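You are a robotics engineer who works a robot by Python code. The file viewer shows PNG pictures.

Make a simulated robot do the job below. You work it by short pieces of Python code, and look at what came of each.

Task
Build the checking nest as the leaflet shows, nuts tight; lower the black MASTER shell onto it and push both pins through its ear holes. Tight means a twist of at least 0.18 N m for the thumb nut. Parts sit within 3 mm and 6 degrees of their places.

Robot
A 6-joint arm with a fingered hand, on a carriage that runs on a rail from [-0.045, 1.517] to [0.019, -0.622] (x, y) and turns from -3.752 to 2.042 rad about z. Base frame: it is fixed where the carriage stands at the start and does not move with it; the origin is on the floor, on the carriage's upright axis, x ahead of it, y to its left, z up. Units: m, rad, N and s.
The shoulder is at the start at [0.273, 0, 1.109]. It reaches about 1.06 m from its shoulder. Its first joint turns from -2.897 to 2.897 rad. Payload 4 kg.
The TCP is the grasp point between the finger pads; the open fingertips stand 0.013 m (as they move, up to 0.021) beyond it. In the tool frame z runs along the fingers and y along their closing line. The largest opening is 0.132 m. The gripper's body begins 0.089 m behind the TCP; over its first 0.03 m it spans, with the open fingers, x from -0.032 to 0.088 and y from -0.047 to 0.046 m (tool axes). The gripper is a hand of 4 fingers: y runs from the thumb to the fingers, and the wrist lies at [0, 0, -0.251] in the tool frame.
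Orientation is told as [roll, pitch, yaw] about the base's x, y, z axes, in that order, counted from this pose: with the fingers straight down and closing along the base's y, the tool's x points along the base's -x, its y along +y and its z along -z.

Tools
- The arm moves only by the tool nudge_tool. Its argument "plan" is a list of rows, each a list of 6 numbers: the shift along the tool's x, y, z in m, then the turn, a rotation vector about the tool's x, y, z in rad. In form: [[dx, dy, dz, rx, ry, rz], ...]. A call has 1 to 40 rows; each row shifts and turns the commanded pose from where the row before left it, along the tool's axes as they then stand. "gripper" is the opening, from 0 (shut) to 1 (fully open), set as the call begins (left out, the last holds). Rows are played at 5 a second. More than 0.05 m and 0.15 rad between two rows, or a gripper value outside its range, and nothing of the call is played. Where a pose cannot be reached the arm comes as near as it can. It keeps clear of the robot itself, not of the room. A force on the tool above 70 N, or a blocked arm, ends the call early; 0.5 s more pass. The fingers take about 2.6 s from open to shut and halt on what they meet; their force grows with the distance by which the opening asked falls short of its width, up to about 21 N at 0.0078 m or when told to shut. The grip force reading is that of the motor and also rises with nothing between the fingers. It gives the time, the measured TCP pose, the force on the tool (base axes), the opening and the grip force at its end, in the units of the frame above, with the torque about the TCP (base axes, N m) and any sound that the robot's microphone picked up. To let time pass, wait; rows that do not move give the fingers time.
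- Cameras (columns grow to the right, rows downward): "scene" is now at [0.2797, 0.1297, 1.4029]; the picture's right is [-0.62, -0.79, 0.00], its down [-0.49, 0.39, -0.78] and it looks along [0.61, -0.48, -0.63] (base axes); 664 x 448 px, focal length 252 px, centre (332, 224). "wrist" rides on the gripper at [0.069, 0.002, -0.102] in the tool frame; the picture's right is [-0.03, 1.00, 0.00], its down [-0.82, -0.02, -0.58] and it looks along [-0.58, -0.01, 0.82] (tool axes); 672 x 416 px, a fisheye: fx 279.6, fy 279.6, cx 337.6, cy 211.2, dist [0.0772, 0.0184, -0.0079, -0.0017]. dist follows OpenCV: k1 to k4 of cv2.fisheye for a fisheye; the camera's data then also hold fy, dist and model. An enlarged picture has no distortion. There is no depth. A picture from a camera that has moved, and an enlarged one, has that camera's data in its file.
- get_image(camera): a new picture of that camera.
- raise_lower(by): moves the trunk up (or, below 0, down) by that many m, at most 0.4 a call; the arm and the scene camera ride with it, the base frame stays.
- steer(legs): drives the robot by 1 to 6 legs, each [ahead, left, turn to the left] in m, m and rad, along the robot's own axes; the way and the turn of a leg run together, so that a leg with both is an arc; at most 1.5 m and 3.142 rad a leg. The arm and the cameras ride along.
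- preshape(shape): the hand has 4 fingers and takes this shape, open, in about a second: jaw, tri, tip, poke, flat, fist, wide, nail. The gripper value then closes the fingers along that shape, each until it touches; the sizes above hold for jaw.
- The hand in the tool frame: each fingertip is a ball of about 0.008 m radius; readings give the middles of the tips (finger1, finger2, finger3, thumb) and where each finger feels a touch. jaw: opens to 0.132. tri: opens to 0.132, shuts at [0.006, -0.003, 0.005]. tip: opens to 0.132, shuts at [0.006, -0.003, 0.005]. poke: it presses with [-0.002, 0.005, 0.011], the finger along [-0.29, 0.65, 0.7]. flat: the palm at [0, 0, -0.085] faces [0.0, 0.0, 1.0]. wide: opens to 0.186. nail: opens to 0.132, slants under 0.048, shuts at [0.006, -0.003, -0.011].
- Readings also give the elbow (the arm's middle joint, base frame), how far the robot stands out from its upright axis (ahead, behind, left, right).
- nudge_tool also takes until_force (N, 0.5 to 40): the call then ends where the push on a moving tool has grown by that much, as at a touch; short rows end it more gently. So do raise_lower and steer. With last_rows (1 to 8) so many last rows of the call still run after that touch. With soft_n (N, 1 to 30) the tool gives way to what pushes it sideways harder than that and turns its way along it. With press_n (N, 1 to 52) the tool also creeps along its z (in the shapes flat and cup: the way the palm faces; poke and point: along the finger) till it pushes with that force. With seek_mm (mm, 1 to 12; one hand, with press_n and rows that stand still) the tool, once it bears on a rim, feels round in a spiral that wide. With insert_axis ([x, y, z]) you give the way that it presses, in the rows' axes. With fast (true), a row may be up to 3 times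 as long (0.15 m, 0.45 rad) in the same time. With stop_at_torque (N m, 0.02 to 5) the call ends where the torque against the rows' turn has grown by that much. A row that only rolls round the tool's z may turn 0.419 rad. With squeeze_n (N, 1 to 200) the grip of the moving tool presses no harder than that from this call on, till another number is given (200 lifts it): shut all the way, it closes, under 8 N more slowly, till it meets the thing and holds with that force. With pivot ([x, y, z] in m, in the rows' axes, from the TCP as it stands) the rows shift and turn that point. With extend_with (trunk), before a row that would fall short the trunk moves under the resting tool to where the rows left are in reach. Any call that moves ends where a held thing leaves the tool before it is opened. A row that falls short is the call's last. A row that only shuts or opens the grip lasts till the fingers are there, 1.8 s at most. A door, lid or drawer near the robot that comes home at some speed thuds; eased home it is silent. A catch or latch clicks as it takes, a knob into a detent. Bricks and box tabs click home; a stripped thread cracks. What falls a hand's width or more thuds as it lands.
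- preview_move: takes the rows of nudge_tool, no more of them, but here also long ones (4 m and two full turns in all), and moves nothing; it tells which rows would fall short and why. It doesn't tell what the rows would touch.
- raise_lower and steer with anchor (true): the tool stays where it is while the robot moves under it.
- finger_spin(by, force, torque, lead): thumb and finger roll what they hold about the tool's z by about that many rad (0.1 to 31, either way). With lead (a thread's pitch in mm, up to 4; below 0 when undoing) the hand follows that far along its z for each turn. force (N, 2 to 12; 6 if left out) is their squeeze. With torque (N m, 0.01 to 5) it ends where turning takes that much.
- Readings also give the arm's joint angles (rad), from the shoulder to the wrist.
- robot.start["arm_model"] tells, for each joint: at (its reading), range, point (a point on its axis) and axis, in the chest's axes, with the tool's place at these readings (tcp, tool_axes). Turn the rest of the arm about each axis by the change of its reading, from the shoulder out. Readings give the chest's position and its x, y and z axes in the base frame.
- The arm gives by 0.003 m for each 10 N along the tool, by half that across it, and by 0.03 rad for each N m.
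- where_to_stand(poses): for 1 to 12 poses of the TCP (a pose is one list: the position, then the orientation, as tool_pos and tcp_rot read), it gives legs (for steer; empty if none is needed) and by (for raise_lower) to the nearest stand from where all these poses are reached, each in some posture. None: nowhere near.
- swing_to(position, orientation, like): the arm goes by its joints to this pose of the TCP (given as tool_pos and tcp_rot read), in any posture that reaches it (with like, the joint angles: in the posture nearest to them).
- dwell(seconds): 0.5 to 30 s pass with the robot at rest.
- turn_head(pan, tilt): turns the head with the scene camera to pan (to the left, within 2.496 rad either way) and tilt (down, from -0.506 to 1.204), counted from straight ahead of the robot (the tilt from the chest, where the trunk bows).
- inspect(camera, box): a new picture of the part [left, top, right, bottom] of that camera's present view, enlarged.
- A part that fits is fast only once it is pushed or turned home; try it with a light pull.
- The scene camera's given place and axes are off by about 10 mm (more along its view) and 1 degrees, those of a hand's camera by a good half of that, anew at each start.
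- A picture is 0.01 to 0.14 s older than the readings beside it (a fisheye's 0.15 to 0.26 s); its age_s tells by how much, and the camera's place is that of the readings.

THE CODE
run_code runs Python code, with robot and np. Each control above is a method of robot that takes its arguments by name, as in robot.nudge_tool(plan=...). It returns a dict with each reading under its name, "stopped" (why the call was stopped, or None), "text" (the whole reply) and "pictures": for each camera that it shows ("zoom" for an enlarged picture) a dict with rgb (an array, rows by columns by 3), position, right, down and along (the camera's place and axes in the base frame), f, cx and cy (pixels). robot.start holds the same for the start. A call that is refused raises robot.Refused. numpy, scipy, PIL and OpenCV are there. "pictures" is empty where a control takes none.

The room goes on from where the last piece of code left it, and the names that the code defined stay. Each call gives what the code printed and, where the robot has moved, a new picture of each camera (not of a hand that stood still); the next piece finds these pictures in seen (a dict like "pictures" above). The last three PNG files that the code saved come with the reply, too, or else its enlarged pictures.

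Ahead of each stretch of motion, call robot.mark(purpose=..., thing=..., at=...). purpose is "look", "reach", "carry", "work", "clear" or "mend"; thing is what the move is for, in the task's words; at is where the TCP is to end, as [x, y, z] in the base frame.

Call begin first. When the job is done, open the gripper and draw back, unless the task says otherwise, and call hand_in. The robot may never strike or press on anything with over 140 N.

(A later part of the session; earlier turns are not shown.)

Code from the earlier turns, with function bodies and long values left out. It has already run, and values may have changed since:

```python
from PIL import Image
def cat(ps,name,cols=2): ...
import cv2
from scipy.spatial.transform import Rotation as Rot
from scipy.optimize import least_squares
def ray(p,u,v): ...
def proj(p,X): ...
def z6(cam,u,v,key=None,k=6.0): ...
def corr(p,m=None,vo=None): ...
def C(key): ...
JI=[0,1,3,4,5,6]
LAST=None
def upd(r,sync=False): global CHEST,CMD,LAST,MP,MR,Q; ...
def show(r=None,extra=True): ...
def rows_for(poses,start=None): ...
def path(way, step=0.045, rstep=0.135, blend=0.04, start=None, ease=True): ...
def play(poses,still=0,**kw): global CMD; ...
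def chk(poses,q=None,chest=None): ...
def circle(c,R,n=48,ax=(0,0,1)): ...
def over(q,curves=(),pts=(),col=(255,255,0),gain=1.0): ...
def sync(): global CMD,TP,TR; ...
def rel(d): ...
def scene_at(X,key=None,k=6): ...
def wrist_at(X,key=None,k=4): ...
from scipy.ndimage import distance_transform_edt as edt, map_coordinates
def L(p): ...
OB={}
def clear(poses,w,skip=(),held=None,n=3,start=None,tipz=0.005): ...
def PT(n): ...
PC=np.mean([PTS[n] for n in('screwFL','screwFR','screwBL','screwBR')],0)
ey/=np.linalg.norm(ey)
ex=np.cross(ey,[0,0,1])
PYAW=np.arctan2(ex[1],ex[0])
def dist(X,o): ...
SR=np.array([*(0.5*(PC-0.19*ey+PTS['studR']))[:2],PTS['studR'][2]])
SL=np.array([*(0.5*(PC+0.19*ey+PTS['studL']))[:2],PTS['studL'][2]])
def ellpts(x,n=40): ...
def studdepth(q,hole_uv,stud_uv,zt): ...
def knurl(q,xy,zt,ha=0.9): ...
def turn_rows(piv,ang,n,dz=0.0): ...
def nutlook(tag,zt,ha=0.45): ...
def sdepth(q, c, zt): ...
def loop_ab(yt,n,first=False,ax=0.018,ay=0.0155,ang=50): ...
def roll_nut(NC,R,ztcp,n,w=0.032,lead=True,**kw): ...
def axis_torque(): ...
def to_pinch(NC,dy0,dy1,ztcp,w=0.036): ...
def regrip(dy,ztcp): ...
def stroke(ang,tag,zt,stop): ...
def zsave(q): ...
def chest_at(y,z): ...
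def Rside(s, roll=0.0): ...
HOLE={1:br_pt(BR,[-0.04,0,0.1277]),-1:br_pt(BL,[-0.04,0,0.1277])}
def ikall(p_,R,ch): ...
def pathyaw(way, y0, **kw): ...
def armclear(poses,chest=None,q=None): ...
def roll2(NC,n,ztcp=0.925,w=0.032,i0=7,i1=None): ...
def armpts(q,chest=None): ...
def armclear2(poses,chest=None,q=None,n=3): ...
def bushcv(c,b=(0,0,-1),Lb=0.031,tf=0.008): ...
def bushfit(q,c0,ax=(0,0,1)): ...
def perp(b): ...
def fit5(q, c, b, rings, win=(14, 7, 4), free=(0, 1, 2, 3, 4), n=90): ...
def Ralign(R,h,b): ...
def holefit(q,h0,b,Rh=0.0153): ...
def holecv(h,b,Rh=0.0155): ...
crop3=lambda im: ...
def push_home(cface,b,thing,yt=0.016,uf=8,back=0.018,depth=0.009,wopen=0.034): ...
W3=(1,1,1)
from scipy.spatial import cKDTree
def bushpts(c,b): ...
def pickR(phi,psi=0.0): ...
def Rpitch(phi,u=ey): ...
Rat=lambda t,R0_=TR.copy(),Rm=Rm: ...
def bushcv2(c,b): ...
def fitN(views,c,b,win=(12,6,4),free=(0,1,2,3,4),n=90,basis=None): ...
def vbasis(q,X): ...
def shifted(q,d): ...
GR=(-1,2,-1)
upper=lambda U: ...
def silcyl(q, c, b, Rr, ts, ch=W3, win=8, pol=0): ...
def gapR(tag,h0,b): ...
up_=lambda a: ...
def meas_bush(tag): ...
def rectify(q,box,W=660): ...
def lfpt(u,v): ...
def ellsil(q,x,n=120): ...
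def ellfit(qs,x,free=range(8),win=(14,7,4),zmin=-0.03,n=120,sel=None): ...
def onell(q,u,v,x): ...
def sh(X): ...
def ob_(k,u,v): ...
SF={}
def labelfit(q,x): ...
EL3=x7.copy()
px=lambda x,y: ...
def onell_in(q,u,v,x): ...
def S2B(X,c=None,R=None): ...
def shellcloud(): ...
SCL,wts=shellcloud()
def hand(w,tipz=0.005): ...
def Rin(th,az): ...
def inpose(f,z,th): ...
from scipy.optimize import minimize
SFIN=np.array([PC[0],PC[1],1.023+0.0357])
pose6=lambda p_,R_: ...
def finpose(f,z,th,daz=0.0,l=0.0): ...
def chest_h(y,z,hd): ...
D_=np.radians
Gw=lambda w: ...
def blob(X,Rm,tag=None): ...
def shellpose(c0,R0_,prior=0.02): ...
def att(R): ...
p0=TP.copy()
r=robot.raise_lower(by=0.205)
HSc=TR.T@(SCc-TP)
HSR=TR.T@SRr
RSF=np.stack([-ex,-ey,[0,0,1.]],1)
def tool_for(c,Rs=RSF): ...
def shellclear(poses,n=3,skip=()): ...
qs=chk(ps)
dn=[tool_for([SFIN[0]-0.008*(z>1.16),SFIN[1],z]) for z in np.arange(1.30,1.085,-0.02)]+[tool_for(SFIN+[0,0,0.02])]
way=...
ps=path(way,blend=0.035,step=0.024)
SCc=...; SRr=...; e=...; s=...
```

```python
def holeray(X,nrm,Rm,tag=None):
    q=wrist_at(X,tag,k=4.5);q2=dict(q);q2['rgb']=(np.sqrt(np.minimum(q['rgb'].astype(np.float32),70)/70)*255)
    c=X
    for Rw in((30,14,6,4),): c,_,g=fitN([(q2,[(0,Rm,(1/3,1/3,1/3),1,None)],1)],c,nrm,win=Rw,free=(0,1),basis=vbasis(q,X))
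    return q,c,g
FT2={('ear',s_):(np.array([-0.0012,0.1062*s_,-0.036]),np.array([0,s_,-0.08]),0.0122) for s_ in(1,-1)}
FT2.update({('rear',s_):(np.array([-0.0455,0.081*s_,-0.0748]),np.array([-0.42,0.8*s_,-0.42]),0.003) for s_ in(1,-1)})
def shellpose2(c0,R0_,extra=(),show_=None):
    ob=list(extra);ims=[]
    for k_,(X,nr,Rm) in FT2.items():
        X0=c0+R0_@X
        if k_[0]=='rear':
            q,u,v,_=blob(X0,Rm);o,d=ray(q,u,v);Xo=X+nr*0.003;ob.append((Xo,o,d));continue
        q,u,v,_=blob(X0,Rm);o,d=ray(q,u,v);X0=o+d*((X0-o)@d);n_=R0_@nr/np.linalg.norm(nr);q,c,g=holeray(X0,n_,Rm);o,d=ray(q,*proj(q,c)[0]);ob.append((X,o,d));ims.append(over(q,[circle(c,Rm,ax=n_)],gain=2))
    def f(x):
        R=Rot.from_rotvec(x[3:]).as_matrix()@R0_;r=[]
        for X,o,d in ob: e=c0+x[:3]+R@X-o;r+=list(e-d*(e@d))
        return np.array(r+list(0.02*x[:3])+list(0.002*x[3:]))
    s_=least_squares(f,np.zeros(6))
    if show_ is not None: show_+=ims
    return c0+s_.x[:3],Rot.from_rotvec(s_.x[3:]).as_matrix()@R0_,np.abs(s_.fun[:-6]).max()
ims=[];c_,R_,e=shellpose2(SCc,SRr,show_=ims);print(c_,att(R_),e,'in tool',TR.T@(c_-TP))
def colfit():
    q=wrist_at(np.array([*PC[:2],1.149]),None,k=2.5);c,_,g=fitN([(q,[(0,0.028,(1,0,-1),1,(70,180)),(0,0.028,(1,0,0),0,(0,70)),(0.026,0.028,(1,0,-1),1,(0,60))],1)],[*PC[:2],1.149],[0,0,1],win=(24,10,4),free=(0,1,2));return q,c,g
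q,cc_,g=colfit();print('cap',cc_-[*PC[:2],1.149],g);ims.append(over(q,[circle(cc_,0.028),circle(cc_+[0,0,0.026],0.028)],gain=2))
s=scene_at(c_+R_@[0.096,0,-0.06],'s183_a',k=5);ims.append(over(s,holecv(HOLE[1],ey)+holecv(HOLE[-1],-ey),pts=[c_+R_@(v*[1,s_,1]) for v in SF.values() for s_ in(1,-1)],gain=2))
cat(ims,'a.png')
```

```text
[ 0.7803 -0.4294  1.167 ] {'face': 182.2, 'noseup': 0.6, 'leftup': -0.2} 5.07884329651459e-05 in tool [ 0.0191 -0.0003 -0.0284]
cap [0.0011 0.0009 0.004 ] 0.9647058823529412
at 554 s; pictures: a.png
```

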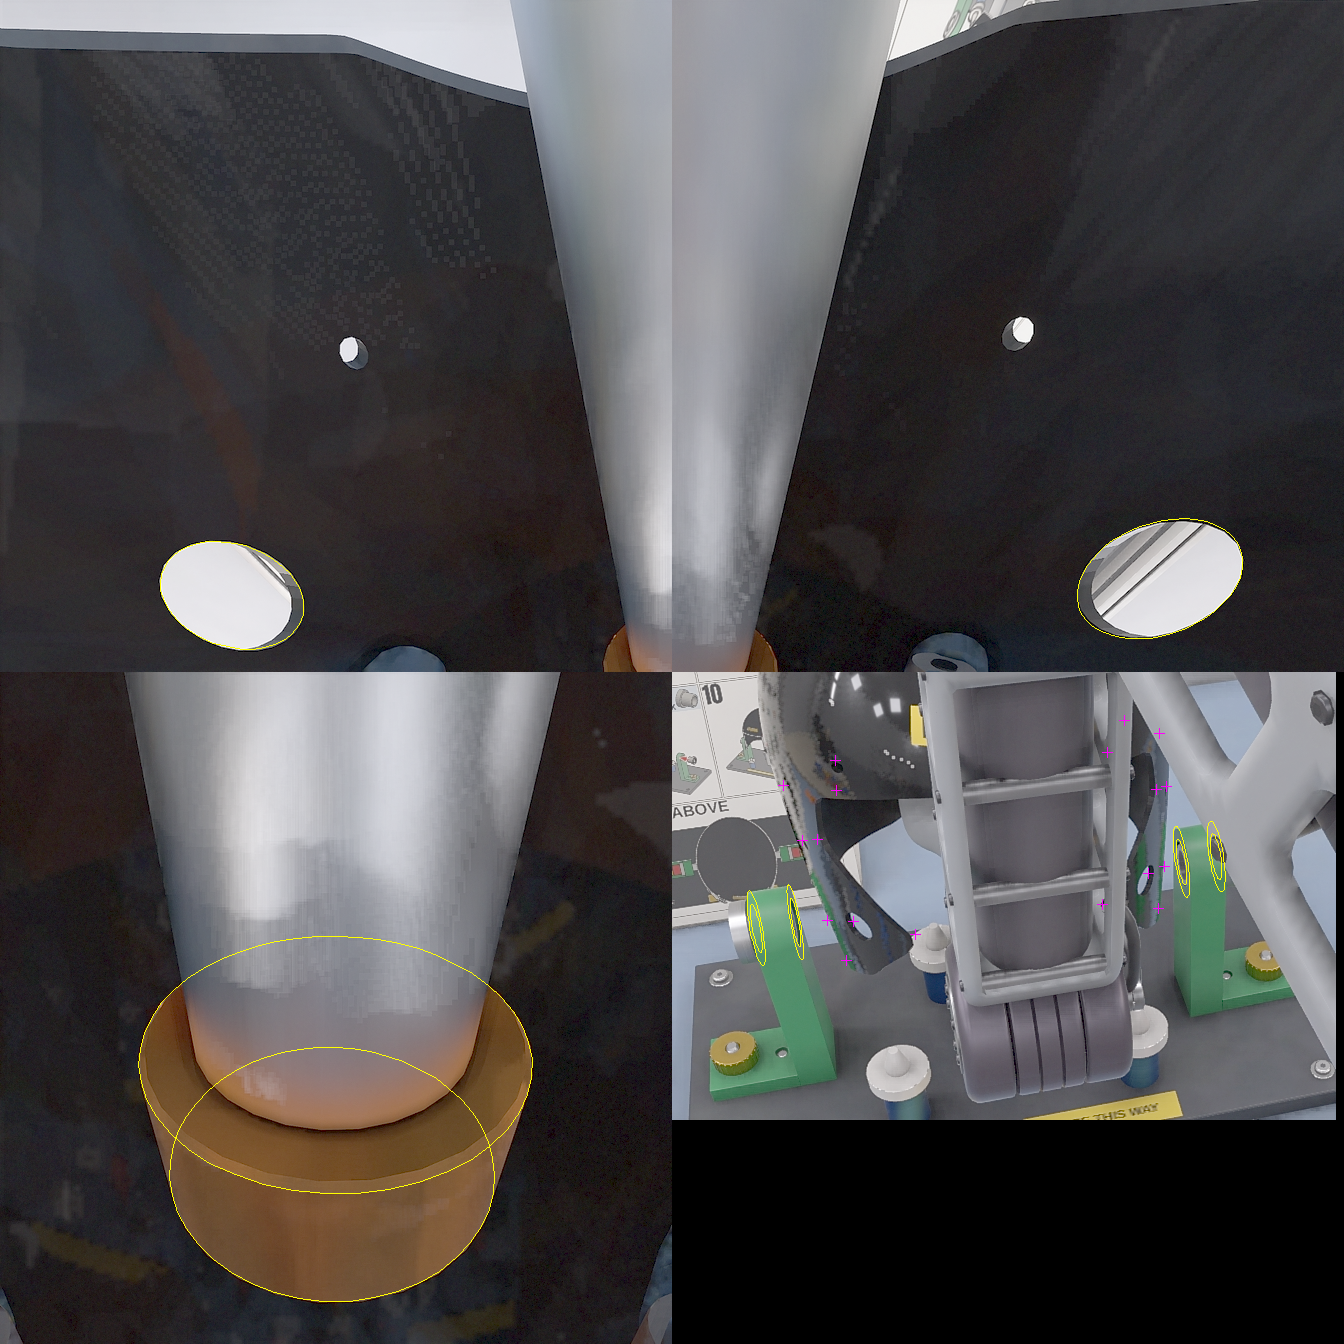

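```python
for s_ in(1,-1): FT2['ear',s_][0][:]=[-0.001,0.1062*s_,-0.0366];FT2['rear',s_][0][:]=[-0.046,0.0816*s_,-0.0753]
def scene_reg(tag=None):
    ob=[]
    for S_ in(SL,SR):
        q=scene_at(S_,None,k=6);c,_,g=fitN([(q,[(0,0.0148,(1,-0.5,-0.5),1,(100,180)),(0,0.0051,W3,0,None)],1)],S_-[0,0,0.002],[0,0,1],win=(7,4,2),free=(0,1),basis=vbasis(q,S_))
        if g>0.55: ob.append(c-S_+[0,0,0.002])
    return np.mean(ob,0),len(ob)
dS,nS=scene_reg();print('scene offset',dS,nS);sR=shifted(C('s183_a'),dS-[0.0011,0.0009,0.0])
extra=[(SF['oval']*[1,-1,1]-[0.001,-0.0015,0],*ray(sR,190,255)),(SF['oval']-[0.001,0.0015,0],*ray(sR,474,209)),(np.array([0.0925,-0.0722,0.041]),*ray(sR,166,96))]
c_,R_,e=shellpose2(c_,R_,extra);print(c_,att(R_),e,'in tool',TR.T@(c_-TP))
HSc=TR.T@(c_-TP);HSR=TR.T@R_;LOC=np.array([0.0011,0.0009,0.0]);SFIN=np.array([PC[0]+0.0012,PC[1],1.023+0.0362])
ps=path([tool_for(SFIN+LOC+[0,0,0.08]),tool_for(SFIN+LOC+[0,0,0.028])],blend=0.02,step=0.018);print(shellclear(ps),clear(ps,0.17,n=3));chk(ps)
if e<0.002 and shellclear(ps)[0][1]>0.006:
    play(ps);sync();show()
    c_,R_,e=shellpose2(TP+TR@HSc,TR@HSR);print(c_-SFIN,att(R_),e,'in tool',TR.T@(c_-TP))
    q=corr(z6('wrist',336,100,'w184_a',k=1.0));s=scene_at(np.array([0.76,-0.43,0.99]),'s184_a',k=4.2)
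    c1,R1=TP+TR@HSc,TR@HSR
    cat([over(q,[circle([*PC[:2],1.153],0.028)],gain=2),cv2.resize(over(s,pts=[c1+R1@(v*[1,s_,1]) for v in SF.values() for s_ in(1,-1)],gain=2),(996,672))],'a.png')
```

```text
scene offset [-0.0003 -0.0001 -0.0003] 2
[ 0.7787 -0.4295  1.1666] {'face': 182.2, 'noseup': -0.8, 'leftup': -0.3} 0.001213342810003834 in tool [ 0.0193 -0.0003 -0.03  ]
[('pegBR_cone', 0.012), ('pegBL_cone', 0.012), ('pegFR_cone', 0.012)] [('column', 0.027), ('column_cap', 0.029), ('brL', 0.045)]
n 6 worst 0.0 qmin [-0.3615  0.9388  1.9952  0.3124 -1.6776 -1.6031] qmax [-0.3594  1.106   2.0929  0.3222 -1.6214 -1.5855]
t 555.4 pos [0.8149, -0.4258, 1.1101] rot [-3.129, -1.426, -3.118] F [-0.9, 0.0, -7.7] T [0.0, -0.03, 0.01] w 0.1844 ff 0.2 stop: None
    fingertips: [[0.0181, 0.0964, -0.0061], [-0.0175, 0.0908, -0.0035], [-0.018, -0.0936, -0.0041], [0.0185, -0.1004, -0.0134]]
    touch: [[0.0231, 0.1045, -0.006], [-0.0219, 0.0997, 0.0], [-0.0221, -0.1018, -0.0027], [0.023, -0.1065, -0.0079]]
    joint angles: [-0.358, 1.108, 0.0, 1.991, 0.318, -1.676, -1.587]
    joints allow a turn about the tool's z of: [4.538, -1.396]
[0.0055 0.0004 0.0277] {'face': 181.7, 'noseup': 0.9, 'leftup': 0.1} 3.654367454042351e-05 in tool [ 0.0189 -0.0003 -0.0275]
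at 555 s; pictures: scene, wrist, a.png
```

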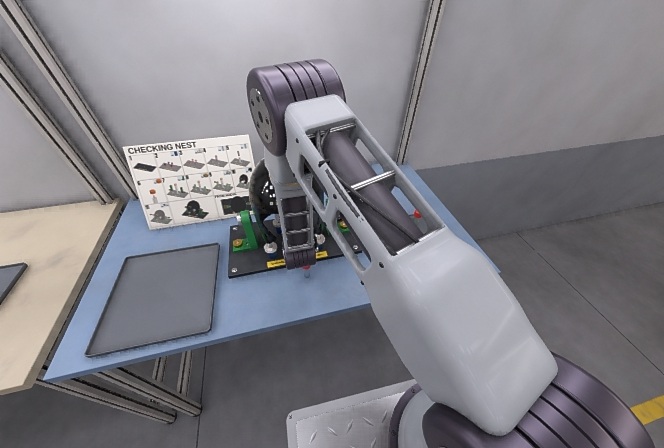

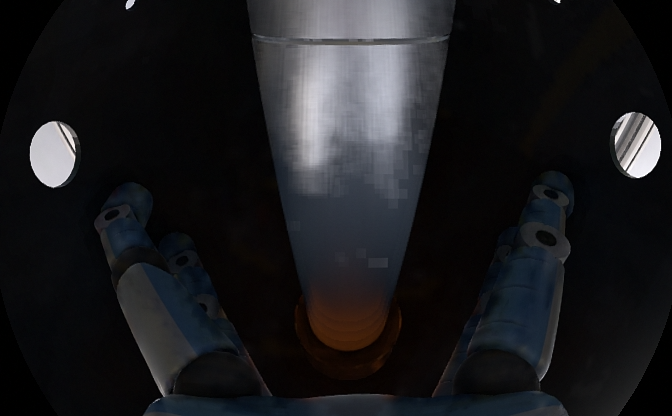

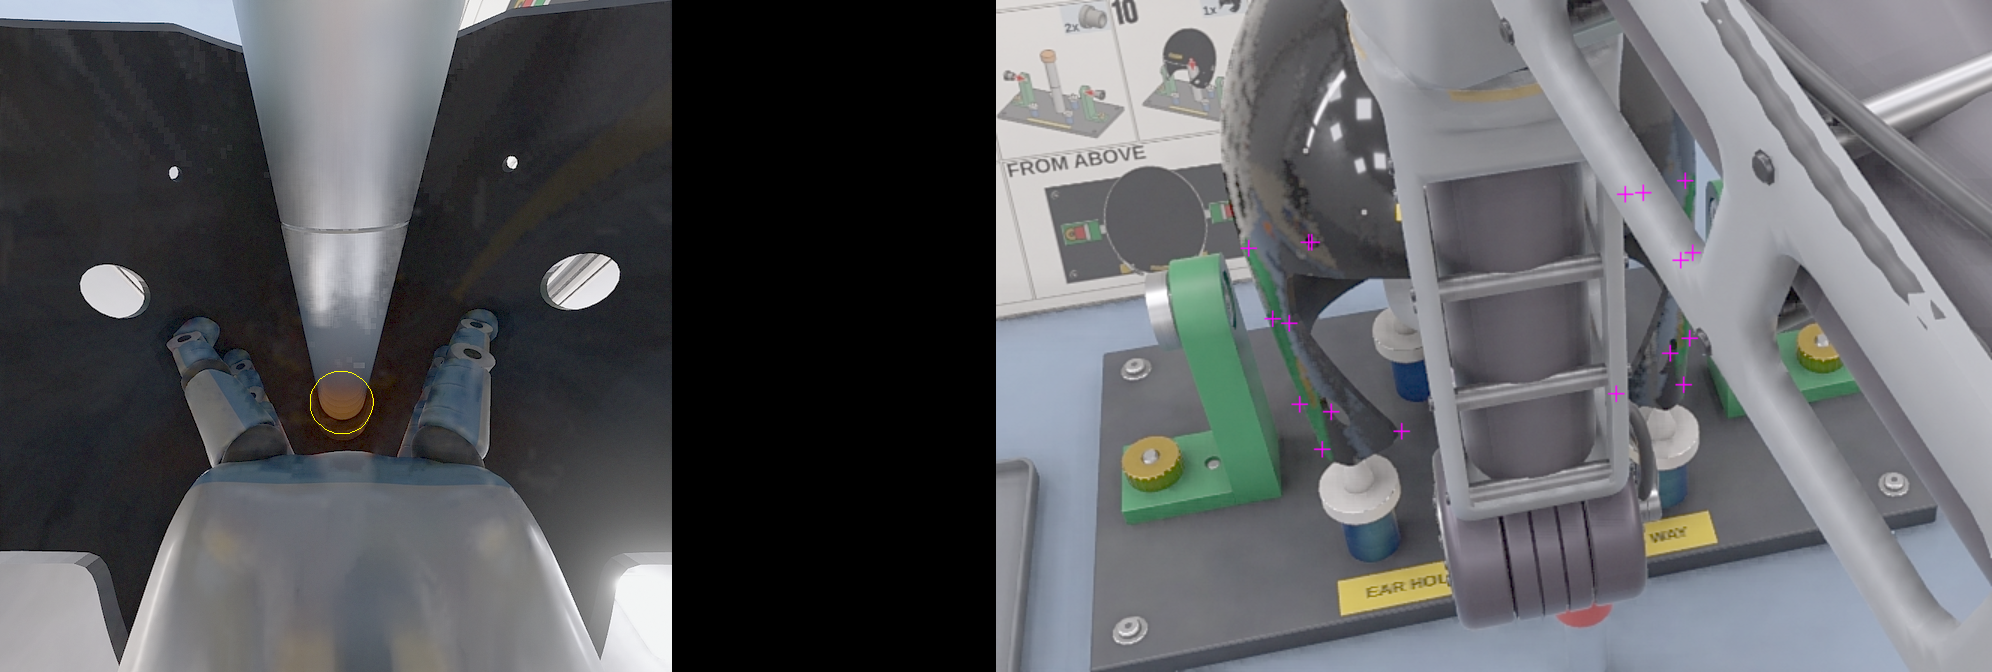

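```python
def colaxis():
    q=wrist_at(np.array([*PC[:2],1.06]),None,k=1.6);im=cv2.GaussianBlur(np.sqrt(q['rgb'].astype(np.float32).mean(2)),(0,0),1.0);x=np.array(PC[:2],float)
    for wn in(25,8,4):
        def sil(x):
            d=x-q['position'][:2];D=np.linalg.norm(d);d=d/D;n=np.array([-d[1],d[0]]);a=0.02/D;zs=np.linspace(1.01,1.10,19)
            return [proj(q,np.array([[*(x-d*0.02*a+sg*n*0.02*np.sqrt(1-a*a)),z] for z in zs])) for sg in(1,-1)]
        U=sil(x);E=[];sg=np.sign(U[0][:,0].mean()-U[1][:,0].mean())
        for uv,s_ in zip(U,(sg,-sg)):
            tt=np.arange(-wn,wn+.1,.5);g=-s_*np.gradient(map_coordinates(im,[np.repeat(uv[:,1:]-.5,len(tt),1),uv[:,:1]+tt-.5],order=1,mode='nearest'),axis=1);E.append(uv[:,0]+tt[g.argmax(1)])
        r=least_squares(lambda x:np.concatenate([uv[:,0]-e for uv,e in zip(sil(x),E)]),x,loss='cauchy',f_scale=1.5,x_scale=.001);x=r.x
    return x,float(np.median(abs(r.fun)))
ca,me=colaxis();Em=c_+R_@[-0.001,0,-0.0366];print('column',ca-PC[:2],me,'ear line vs column',Em[:2]-ca,Em[2])
cor=np.array([*(ca-Em[:2]),0])
if np.linalg.norm(cor)<0.006:
    p0=TP.copy();play([rel(cor+[0,0,-z]) for z in(0.004,0.010,0.016,0.021,0.025,0.029,0.033,0.037)],until_force=5);sync();show();print(TP-p0)
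    c_,R_,e=shellpose2(TP+TR@HSc,TR@HSR);ca,me=colaxis();Em=c_+R_@[-0.001,0,-0.0366];print(att(R_),e,'in tool',TR.T@(c_-TP),'ear line vs column',Em[:2]-ca,Em[2])
s=scene_at(np.array([0.76,-0.43,0.98]),'s185_a',k=4.2);ql=wrist_at(c_+R_@[0,-0.107,-0.036],'w185_a',k=6);qr=wrist_at(c_+R_@[0,0.107,-0.036],'w185_b',k=6)
cat([over(ql,gain=1.5),over(qr,gain=1.5),over(s,gain=2)],'a.png')
```

```text
column [0.0014 0.0002] 0.3863940345262904 ear line vs column [0.0057 0.0002] 1.0503146508437986
t 557.9 pos [0.8091, -0.4274, 1.0841] rot [-3.14, -1.427, -3.105] F [-0.7, 0.1, -0.2] T [0.04, -0.03, 0.04] w 0.1853 ff 0.2 stop: stopped in row 8: the force on the tool changed by as much as was asked; the commanded pose now lies on the row's line, as far along as the tool got
    fingertips: [[0.0176, 0.0963, -0.0063], [-0.0178, 0.0925, -0.0023], [-0.018, -0.0936, -0.0041], [0.0182, -0.0992, -0.0131]]
    touch: [[0.0236, 0.1048, -0.0045], [-0.0223, 0.101, -0.0016], [-0.0223, -0.102, -0.001], [0.0225, -0.1073, -0.0082]]
    joint angles: [-0.361, 1.173, 0.0, 1.965, 0.323, -1.71, -1.573]
    joints allow a turn about the tool's z of: [4.538, -1.396]
    stopped in row 8: the force on the tool changed by as much as was asked; the commanded pose now lies on the row's line, as far along as the tool got
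[-0.0075 -0.0001 -0.0275]
{'face': 183.9, 'noseup': -1.4, 'leftup': 0.9} 0.0014897613773454327 in tool [ 0.02   -0.0014 -0.0319] ear line vs column [-0.0035 -0.0018] 1.0210861563264602
at 558 s; pictures: scene, wrist, a.png
```

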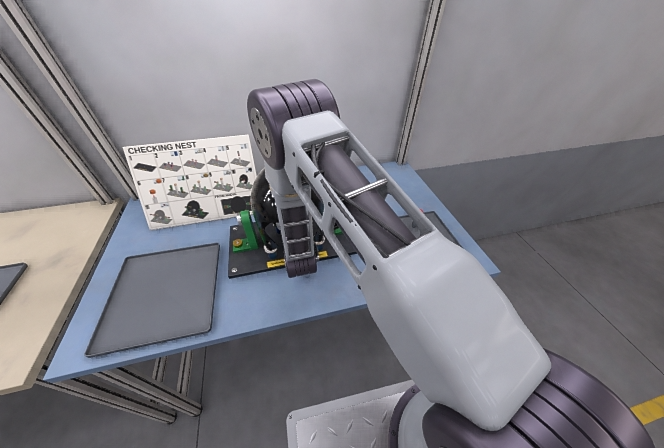

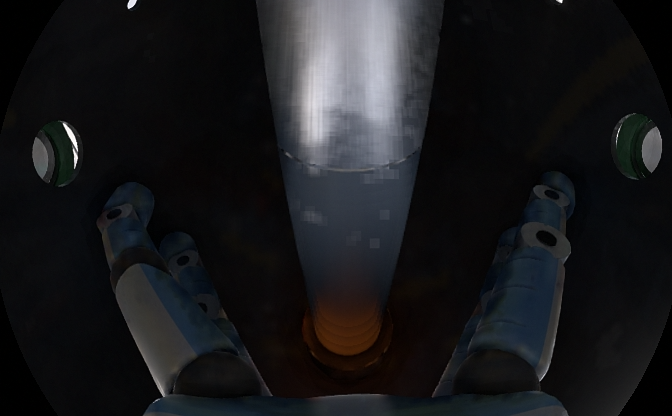

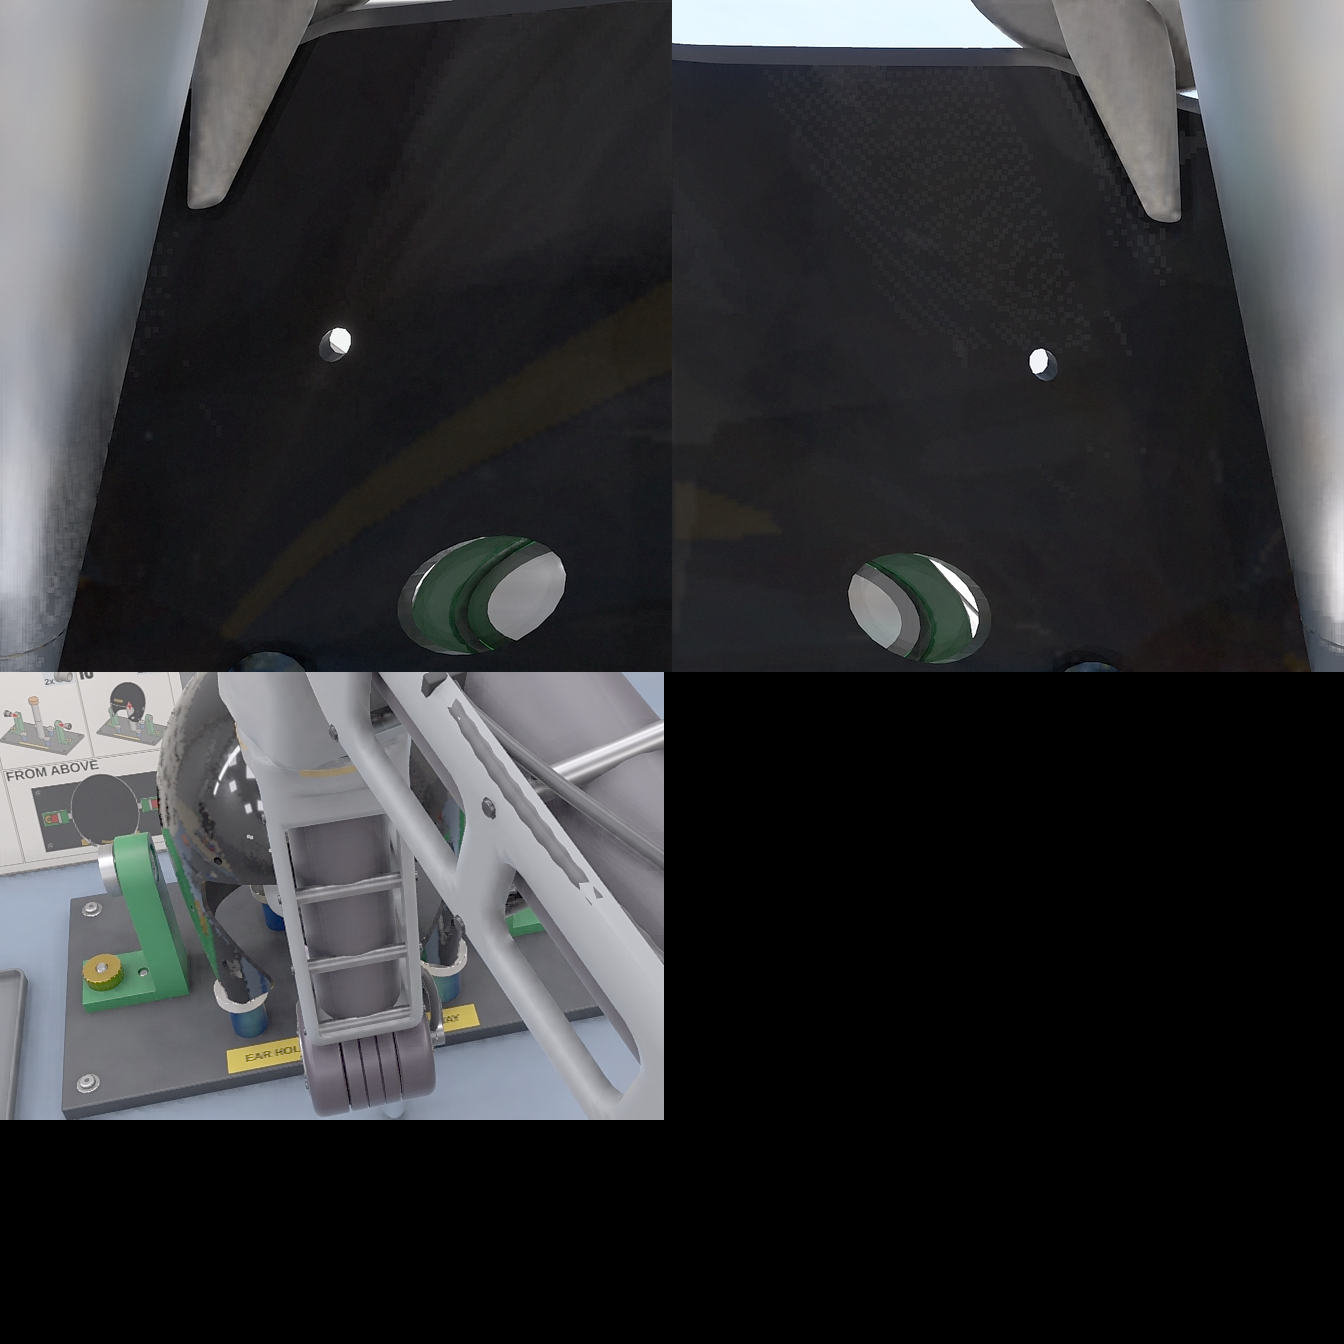

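```python
def earcheck(tag):
    ims=[];out={}
    for nm,sy in(('L',1),('R',-1)):
        Xe=np.array([PC[0],PC[1],1.0225])+ey*sy*0.1062;q=wrist_at(Xe,tag+nm,k=6);q2=dict(q);q2['rgb']=(np.sqrt(np.minimum(q['rgb'].astype(np.float32),50)/50)*255)
        ce,_,g=fitN([(q2,[(0,0.0122,(1/3,1/3,1/3),1,None)],1)],Xe,ey*sy+[0,0,-0.08],win=(26,12,6,4),free=(0,1),basis=[ex,[0,0,1.],ey])
        Xb=ce+ey*sy*0.0198;inside=lambda U:(U@(ex*0.8+np.array([0,0,0.6]))>0.45)
        cb,_,gb=fitN([(q,[(0,0.0103,W3,1,inside),(0,0.016,GR,-1,inside)],1)],Xb,ey*sy,win=(16,8,4),free=(0,1),basis=[ex,[0,0,1.],ey])
        d=ce-cb;out[nm]=(round(d@ex,4),round(d[2],4));print(nm,'ear minus bush (ahead, up)',out[nm],round(g,2),round(gb,2),cb)
        u,v=proj(q,ce)[0];u0=int(np.clip(u-112,0,448));v0=int(np.clip(v-112,0,448));im=over(q,[circle(ce,0.0122,ax=ey*sy+[0,0,-0.08]),circle(cb,0.0103,ax=ey),circle(cb,0.016,ax=ey),circle(cb,0.024,ax=ey)],gain=1.8)
        ims.append(cv2.resize(im[v0:v0+224,u0:u0+224],None,fx=3,fy=3,interpolation=cv2.INTER_CUBIC))
    return ims,out
ims,out=earcheck('w186_');cat(ims,'a.png')
```

```text
L ear minus bush (ahead, up) (np.float64(0.0004), np.float64(0.0002)) 0.98 0.95 [ 0.7782 -0.3025  1.0224]
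R ear minus bush (ahead, up) (np.float64(0.0017), np.float64(0.0007)) 0.98 0.85 [ 0.7863 -0.5543  1.0228]
at 558 s; pictures: a.png
```

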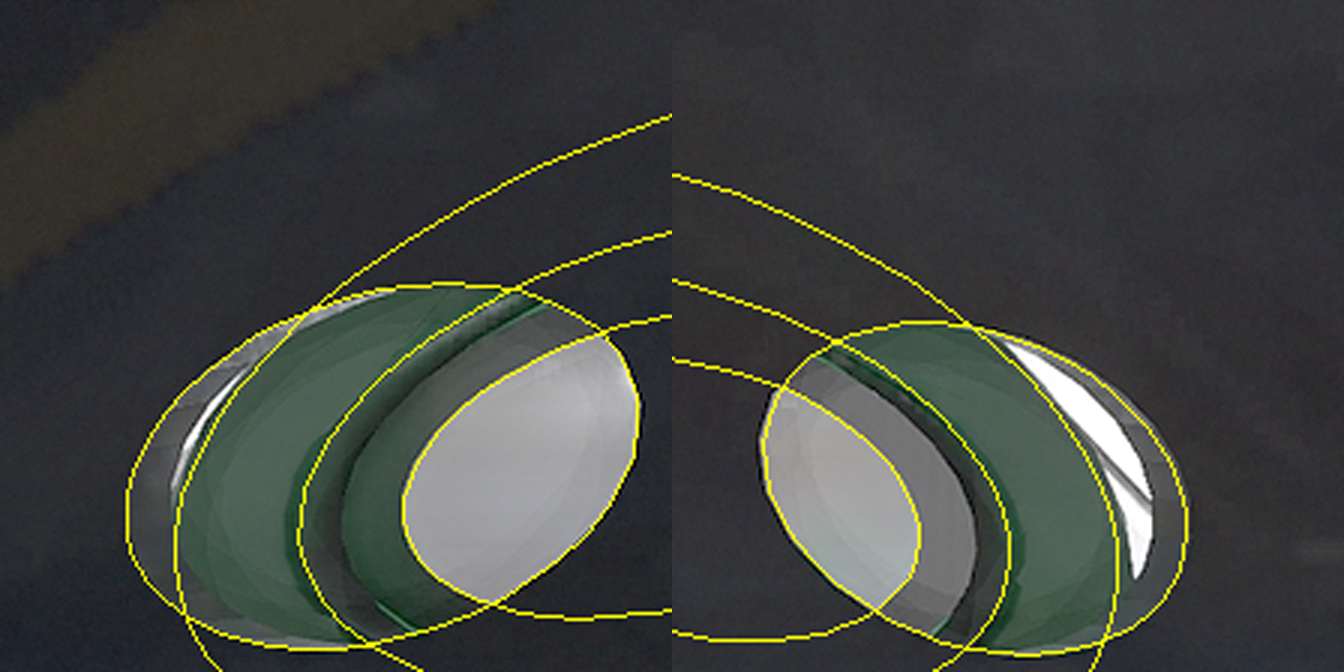

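```python
SFN=np.array([PC[0]+0.002,PC[1],1.0225+0.0366]);OB['shell']=('p',cKDTree(SFN+SCL@RSF.T))
OB['pin1']=('c',np.array([0.620,-0.454]),0.016,0.88,0.9625)
def outpose(f,z,th,l=0.0,roll=0.0,daz=0.0): return (SFN-ex*f+ey*l+[0,0,z],Rin(D_(th),PYAW+D_(daz))@Rot.from_rotvec([0,0,D_(roll)]).as_matrix())
print('now',(TP-SFN)@-ex,(TP-SFN)@ey,TP[2]-SFN[2],np.degrees(np.arcsin(TR[2,2])),'camera side for +roll',(outpose(0,0,0,roll=10)[1][:,0])@ey)
KS=('shell','column','column_cap','pin1','pegFL_cone','pegFR_cone','pegFL_pad','pegFR_pad')
def cl1(pose,w):
    H=hand(w);X=pose[0]+H[:,:3]@pose[1].T;return {k:float((dist(X,OB[k])-H[:,3]).min()) for k in KS}
OUT=[]
for f,th,l,ro,da,w in((-0.015,7,0.001,1,-1,0.09),(0.0,4,0.002,3,-2,0.085),(0.025,-2,0.003,6,-3,0.07),(0.05,-8,0.005,8,-4,0.06),(0.075,-13,0.006,8,-5,0.06),(0.10,-17,0.008,8,-7,0.06),(0.13,-20,0.012,8,-10,0.06),(0.165,-22,0.02,6,-14,0.06)):
    sg=np.sign((outpose(0,0,0,roll=10)[1][:,0])@ey);sc=lambda d:min(d['shell'],d['pin1']-0.004,d['column'])
    z=max(np.arange(-0.03,0.03,0.001),key=lambda z:sc(cl1(outpose(f,z,th,l,ro*sg,da),w)));OUT.append(outpose(f,z,th,l,ro*sg,da));d=cl1(OUT[-1],w);print(f,round(z,3),{k:round(v,3) for k,v in d.items() if v<0.03})
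qs=chk(OUT);print(qs[:,JI].round(2));print(robot.preview_move(plan=rows_for(OUT))['text'].split('\n')[0])
Image.fromarray(np.zeros((8,8,3),np.uint8)).save('a.png')
```

```text
now -0.021748484607631513 0.0009124340001392599 0.02294615859330884 8.280989266471959 camera side for +roll 0.1736481776669303
-0.015 0.004 {'shell': 0.014, 'column': 0.026}
0.0 -0.004 {'shell': 0.013, 'column': 0.02, 'pin1': 0.024}
0.025 -0.013 {'shell': 0.009, 'column': 0.014, 'pin1': 0.013}
0.05 -0.015 {'shell': 0.002, 'column': 0.024, 'pin1': 0.013}
0.075 -0.018 {'shell': 0.002, 'pin1': 0.025}
0.1 -0.016 {'shell': 0.004}
0.13 -0.013 {'shell': 0.012}
0.165 -0.016 {}
n 8 worst 0.0 qmin [-0.7458  0.9315  1.9598  0.3736 -1.7122 -1.5456] qmax [-0.3841  1.2024  2.3745  0.9148 -1.2842 -1.3211]
[[-0.38  1.2   1.96  0.37 -1.71 -1.55]
 [-0.41  1.19  2.    0.42 -1.69 -1.5 ]
 [-0.44  1.14  2.09  0.47 -1.62 -1.42]
 [-0.48  1.08  2.17  0.52 -1.53 -1.37]
 [-0.52  1.04  2.24  0.56 -1.46 -1.36]
 [-0.57  0.99  2.3   0.64 -1.39 -1.34]
 [-0.64  0.95  2.35  0.76 -1.33 -1.32]
 [-0.75  0.93  2.37  0.91 -1.28 -1.33]]
every row is in reach
at 558 s; pictures: scene, wrist, a.png
```

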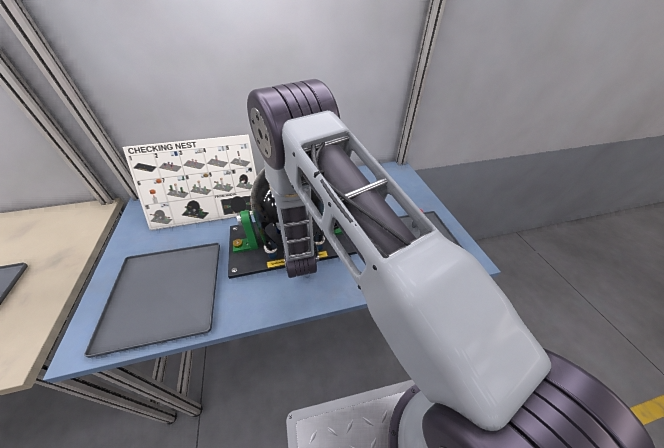

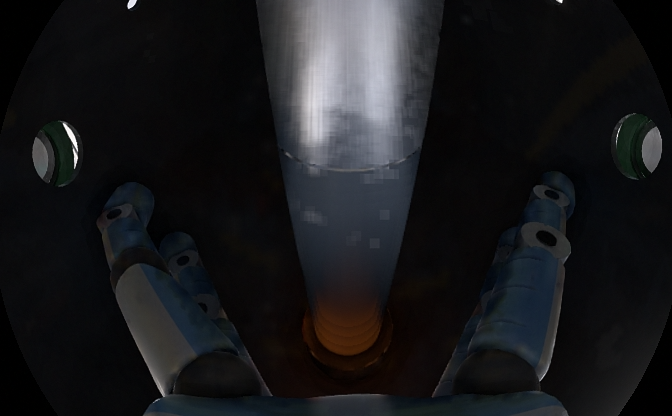

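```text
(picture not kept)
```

```python
OUT=[];prev=np.array([0.004,7,0.001,0,0]);WS=[]
for f,w,th0 in((-0.012,0.085,6),(0.005,0.08,2),(0.025,0.075,-3),(0.045,0.07,-8),(0.065,0.04,-12),(0.085,0.025,-15),(0.11,0.02,-18),(0.135,0.02,-20),(0.165,0.02,-22)):
    sc_=np.array([0.004,4,0.004,4,4]);x0=prev.copy();x0[1]=th0
    def cost(y):
        x=y*sc_;d=cl1(outpose(f,*x),w);v=np.array([d['shell'],d['pin1']-0.002,d['column']]);return 0.002*np.log(np.exp(-np.minimum(v,0.02)/0.002).sum())+0.0002*(((x-x0)/sc_)**2).sum()
    r=minimize(cost,x0/sc_,method='Nelder-Mead',options=dict(xatol=0.02,fatol=1e-5,maxfev=400,initial_simplex=np.vstack([x0/sc_,x0/sc_-np.eye(5)*0.7])));prev=r.x*sc_;OUT.append(outpose(f,*prev));WS.append(w);d=cl1(OUT[-1],w);print(f,prev.round(3),{k:round(v,3) for k,v in d.items() if v<0.03})
qs=chk(OUT);print(robot.preview_move(plan=rows_for(OUT))['text'].split('\n')[0])
Image.fromarray(np.zeros((8,8,3),np.uint8)).save('a.png')
```

```text
-0.012 [ 0.002  6.748 -0.    -0.042 -0.222] {'shell': 0.016, 'column': 0.024}
0.005 [ 0.003  8.418  0.    -0.035  0.166] {'shell': 0.016, 'column': 0.019, 'pin1': 0.019}
0.025 [-0.001  5.795 -0.001  1.787 -5.525] {'shell': 0.012, 'column': 0.016, 'pin1': 0.015}
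0.045 [-0.008 -8.401 -0.    -0.029 -2.131] {'shell': 0.001, 'column': 0.024, 'pin1': 0.004}
0.065 [ -0.018 -14.073  -0.002  -0.219  -1.993] {'shell': 0.009, 'column': 0.029, 'pin1': 0.013}
0.085 [ -0.019 -14.686  -0.002  -0.986  -2.831] {'shell': 0.014, 'pin1': 0.022}
0.11 [ -0.019 -18.214  -0.003  -1.537  -3.9  ] {'shell': 0.02}
0.135 [ -0.019 -20.     -0.003  -1.537  -3.9  ] {'shell': 0.028}
0.165 [ -0.019 -22.     -0.003  -1.537  -3.9  ] {}
n 9 worst 0.0 qmin [-0.6005  0.9549  1.9716  0.3527 -1.7905 -1.5599] qmax [-0.3763  1.2161  2.4794  0.5934 -1.4187 -1.4226]
every row is in reach
at 558 s; pictures: scene, wrist, a.png
```

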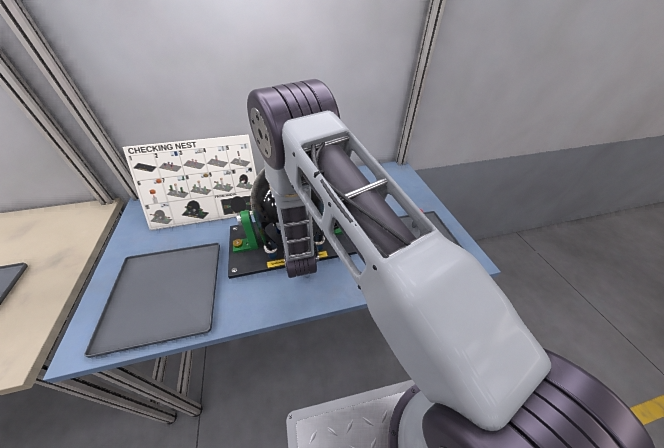

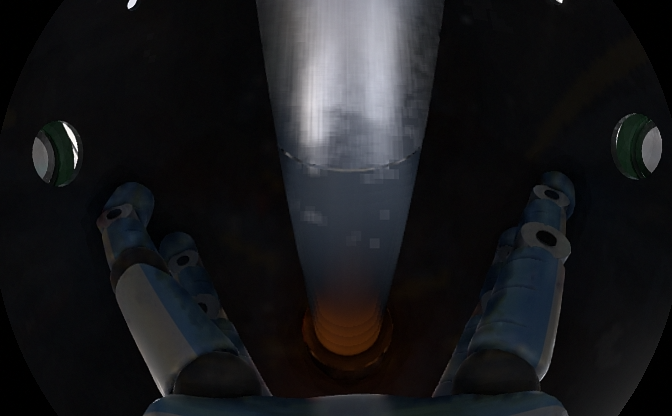

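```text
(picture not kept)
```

```python
import itertools
for f,w in((0.025,0.06),(0.04,0.055),(0.055,0.04),(0.07,0.025)):
    res=[]
    for z,th,l,ro,da in itertools.product(np.arange(-0.028,0.001,0.004),(-16,-12,-8,-4,0,4),(-0.008,-0.004,0,0.004),(0,4),(-10,-7,-4)):
        H=hand(w);p_,R_=outpose(f,z,th,l,ro,da);X=p_+H[:,:3]@R_.T;dp=float((dist(X,OB['pin1'])-H[:,3]).min());dc=float((dist(X,OB['column'])-H[:,3]).min())
        if min(dp,dc)<0.009: continue
        ds=float((OB['shell'][1].query(X,distance_upper_bound=0.06)[0]-H[:,3]).min());res.append((round(min(ds,dp-0.002,dc),4),round(z,3),th,l,ro,da,round(ds,3),round(dp,3),round(dc,3)))
    res.sort(reverse=True);print(f,w);[print('   ',tuple(map(float,r))) for r in res[:6]]
```

```text
0.025 0.06
    (0.0104, -0.004, 4.0, 0.0, 4.0, -4.0, 0.011, 0.014, 0.01)
    (0.0104, -0.008, 4.0, 0.0, 4.0, -4.0, 0.01, 0.013, 0.01)
    (0.0099, 0.0, 4.0, 0.0, 0.0, -4.0, 0.01, 0.013, 0.01)
    (0.0097, -0.008, 0.0, 0.0, 4.0, -4.0, 0.01, 0.012, 0.01)
    (0.0096, -0.012, 0.0, 0.0, 4.0, -4.0, 0.01, 0.012, 0.01)
    (0.0091, -0.008, 0.0, 0.0, 0.0, -7.0, 0.009, 0.012, 0.01)
0.04 0.055
    (0.0079, -0.004, 4.0, -0.004, 4.0, -10.0, 0.008, 0.012, 0.01)
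    (0.0071, -0.008, 0.0, -0.004, 4.0, -10.0, 0.007, 0.01, 0.009)
    (0.007, -0.004, 4.0, 0.0, 4.0, -7.0, 0.007, 0.011, 0.015)
    (0.0056, -0.012, -4.0, 0.0, 4.0, -10.0, 0.006, 0.013, 0.011)
    (0.0055, -0.004, 4.0, 0.004, 4.0, -4.0, 0.006, 0.009, 0.016)
    (0.0055, -0.012, 0.0, -0.004, 4.0, -10.0, 0.005, 0.01, 0.009)
0.055 0.04
    (0.0067, -0.02, -12.0, -0.004, 4.0, -7.0, 0.007, 0.01, 0.016)
    (0.0066, -0.016, -8.0, -0.004, 4.0, -10.0, 0.007, 0.01, 0.015)
    (0.0065, -0.024, -16.0, -0.008, 0.0, -10.0, 0.007, 0.013, 0.012)
    (0.0062, -0.02, -12.0, -0.008, 4.0, -10.0, 0.006, 0.011, 0.012)
    (0.0058, -0.02, -12.0, -0.004, 4.0, -10.0, 0.006, 0.013, 0.014)
    (0.0055, -0.024, -16.0, -0.004, 0.0, -7.0, 0.005, 0.012, 0.016)
0.07 0.025
    (0.0093, -0.02, -12.0, -0.008, 0.0, -10.0, 0.01, 0.011, 0.026)
    (0.0093, -0.024, -16.0, -0.008, 0.0, -10.0, 0.009, 0.016, 0.025)
    (0.0092, -0.02, -12.0, -0.004, 4.0, -7.0, 0.009, 0.013, 0.028)
    (0.0092, -0.024, -16.0, -0.004, 4.0, -7.0, 0.009, 0.018, 0.027)
    (0.009, -0.016, -12.0, -0.008, 0.0, -4.0, 0.009, 0.012, 0.029)
    (0.009, -0.02, -12.0, -0.008, 4.0, -10.0, 0.009, 0.014, 0.026)
at 558 s; pictures: none, as the robot has not moved
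```

```python
OUTP=[(-0.012,0.008,7,0,1,-1),(0.005,0.0,6,0,3,-3),(0.022,-0.005,3.5,-0.001,4,-6),(0.035,-0.007,0.5,-0.0025,4,-8.5),(0.055,-0.016,-8,-0.004,4,-9),(0.07,-0.021,-13,-0.004,4,-8),(0.09,-0.02,-16,-0.004,2,-7),(0.13,-0.019,-20,-0.003,0,-7),(0.165,-0.015,-24,0,0,-8)]
OUT=[outpose(*o) for o in OUTP];print([{k:round(v,3) for k,v in cl1(o,w).items() if v<0.014} for o,w in zip(OUT,(0.1,0.062,0.062,0.062,0.035,0.02,0.02,0.02,0.02))])
robot.mark(purpose='clear',thing='MASTER shell',at=L(OUT[-1][0]))
play([],still=1,gripper=Gw(0.062));sync();show()
ims,out=earcheck('w190_')
if max(abs(np.array(list(out.values()))).ravel())<0.003:
    play(path(OUT[:4],blend=0.004,step=0.01,rstep=0.03,ease=False),until_force=3);print(LAST['stopped'],LAST['contact_force'],LAST['grip_width'])
    if not LAST['stopped']:
        play(path(OUT[4:7],blend=0.004,step=0.01,rstep=0.04,ease=False),until_force=3,gripper=Gw(0.02));print(LAST['stopped'],LAST['contact_force'],LAST['grip_width'])
    if not LAST['stopped']: play(path(OUT[7:],blend=0.01,step=0.025))
    sync();show()
    ims+=[over(corr(z6('wrist',336,190,'w190_a',k=1.8)),gain=2),over(scene_at(np.array([0.76,-0.43,1.0]),'s190_a',k=4),gain=2)]
cat(ims,'a.png')
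```

```text
[{'shell': 0.01}, {'shell': 0.012, 'column': 0.008}, {'shell': 0.011, 'column': 0.008}, {'shell': 0.007, 'column': 0.011, 'pin1': 0.011}, {'shell': 0.007, 'pin1': 0.009}, {'shell': 0.009}, {'shell': 0.012}, {}, {}]
t 558.6 pos [0.8077, -0.4256, 1.0836] rot [-3.128, -1.428, -3.115] F [0.0, -0.6, -0.1] T [-0.01, 0.0, -0.03] w 0.1578 ff 0.0 stop: None
    mean force: [0.24, -0.02, -0.18]
    fingertips: [[0.0181, 0.0885, -0.0029], [-0.0181, 0.0877, -0.0033], [-0.0182, -0.0877, -0.0043], [0.0186, -0.087, -0.003]]
    joint angles: [-0.363, 1.171, 0.0, 1.967, 0.325, -1.712, -1.573]
    joints allow a turn about the tool's z of: [4.538, -1.396]
L ear minus bush (ahead, up) (np.float64(0.0003), np.float64(0.0002)) 0.99 0.98 [ 0.7798 -0.3024  1.0229]
R ear minus bush (ahead, up) (np.float64(0.0018), np.float64(0.0007)) 0.94 0.89 [ 0.7877 -0.5543  1.0232]
None [-1.1, 0.3, 1.2] 0.0615
None [-0.7, -0.1, 0.1] 0.0194
t 566.4 pos [0.6193, -0.4355, 1.0455] rot [-0.004, -1.152, -0.103] F [-0.1, -0.1, 0.0] T [-0.01, 0.0, -0.01] w 0.0194 ff 0.0 stop: None
    fingertips: [[0.0176, 0.0184, 0.0054], [-0.0179, 0.018, 0.0058], [-0.0177, -0.0181, 0.0056], [0.0182, -0.0186, 0.0061]]
    joint angles: [-0.635, 0.915, 0.0, 2.463, 0.688, -1.332, -1.41]
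    joints allow a turn about the tool's z of: [4.363, -1.571]
at 566 s; pictures: scene, wrist, a.png
```

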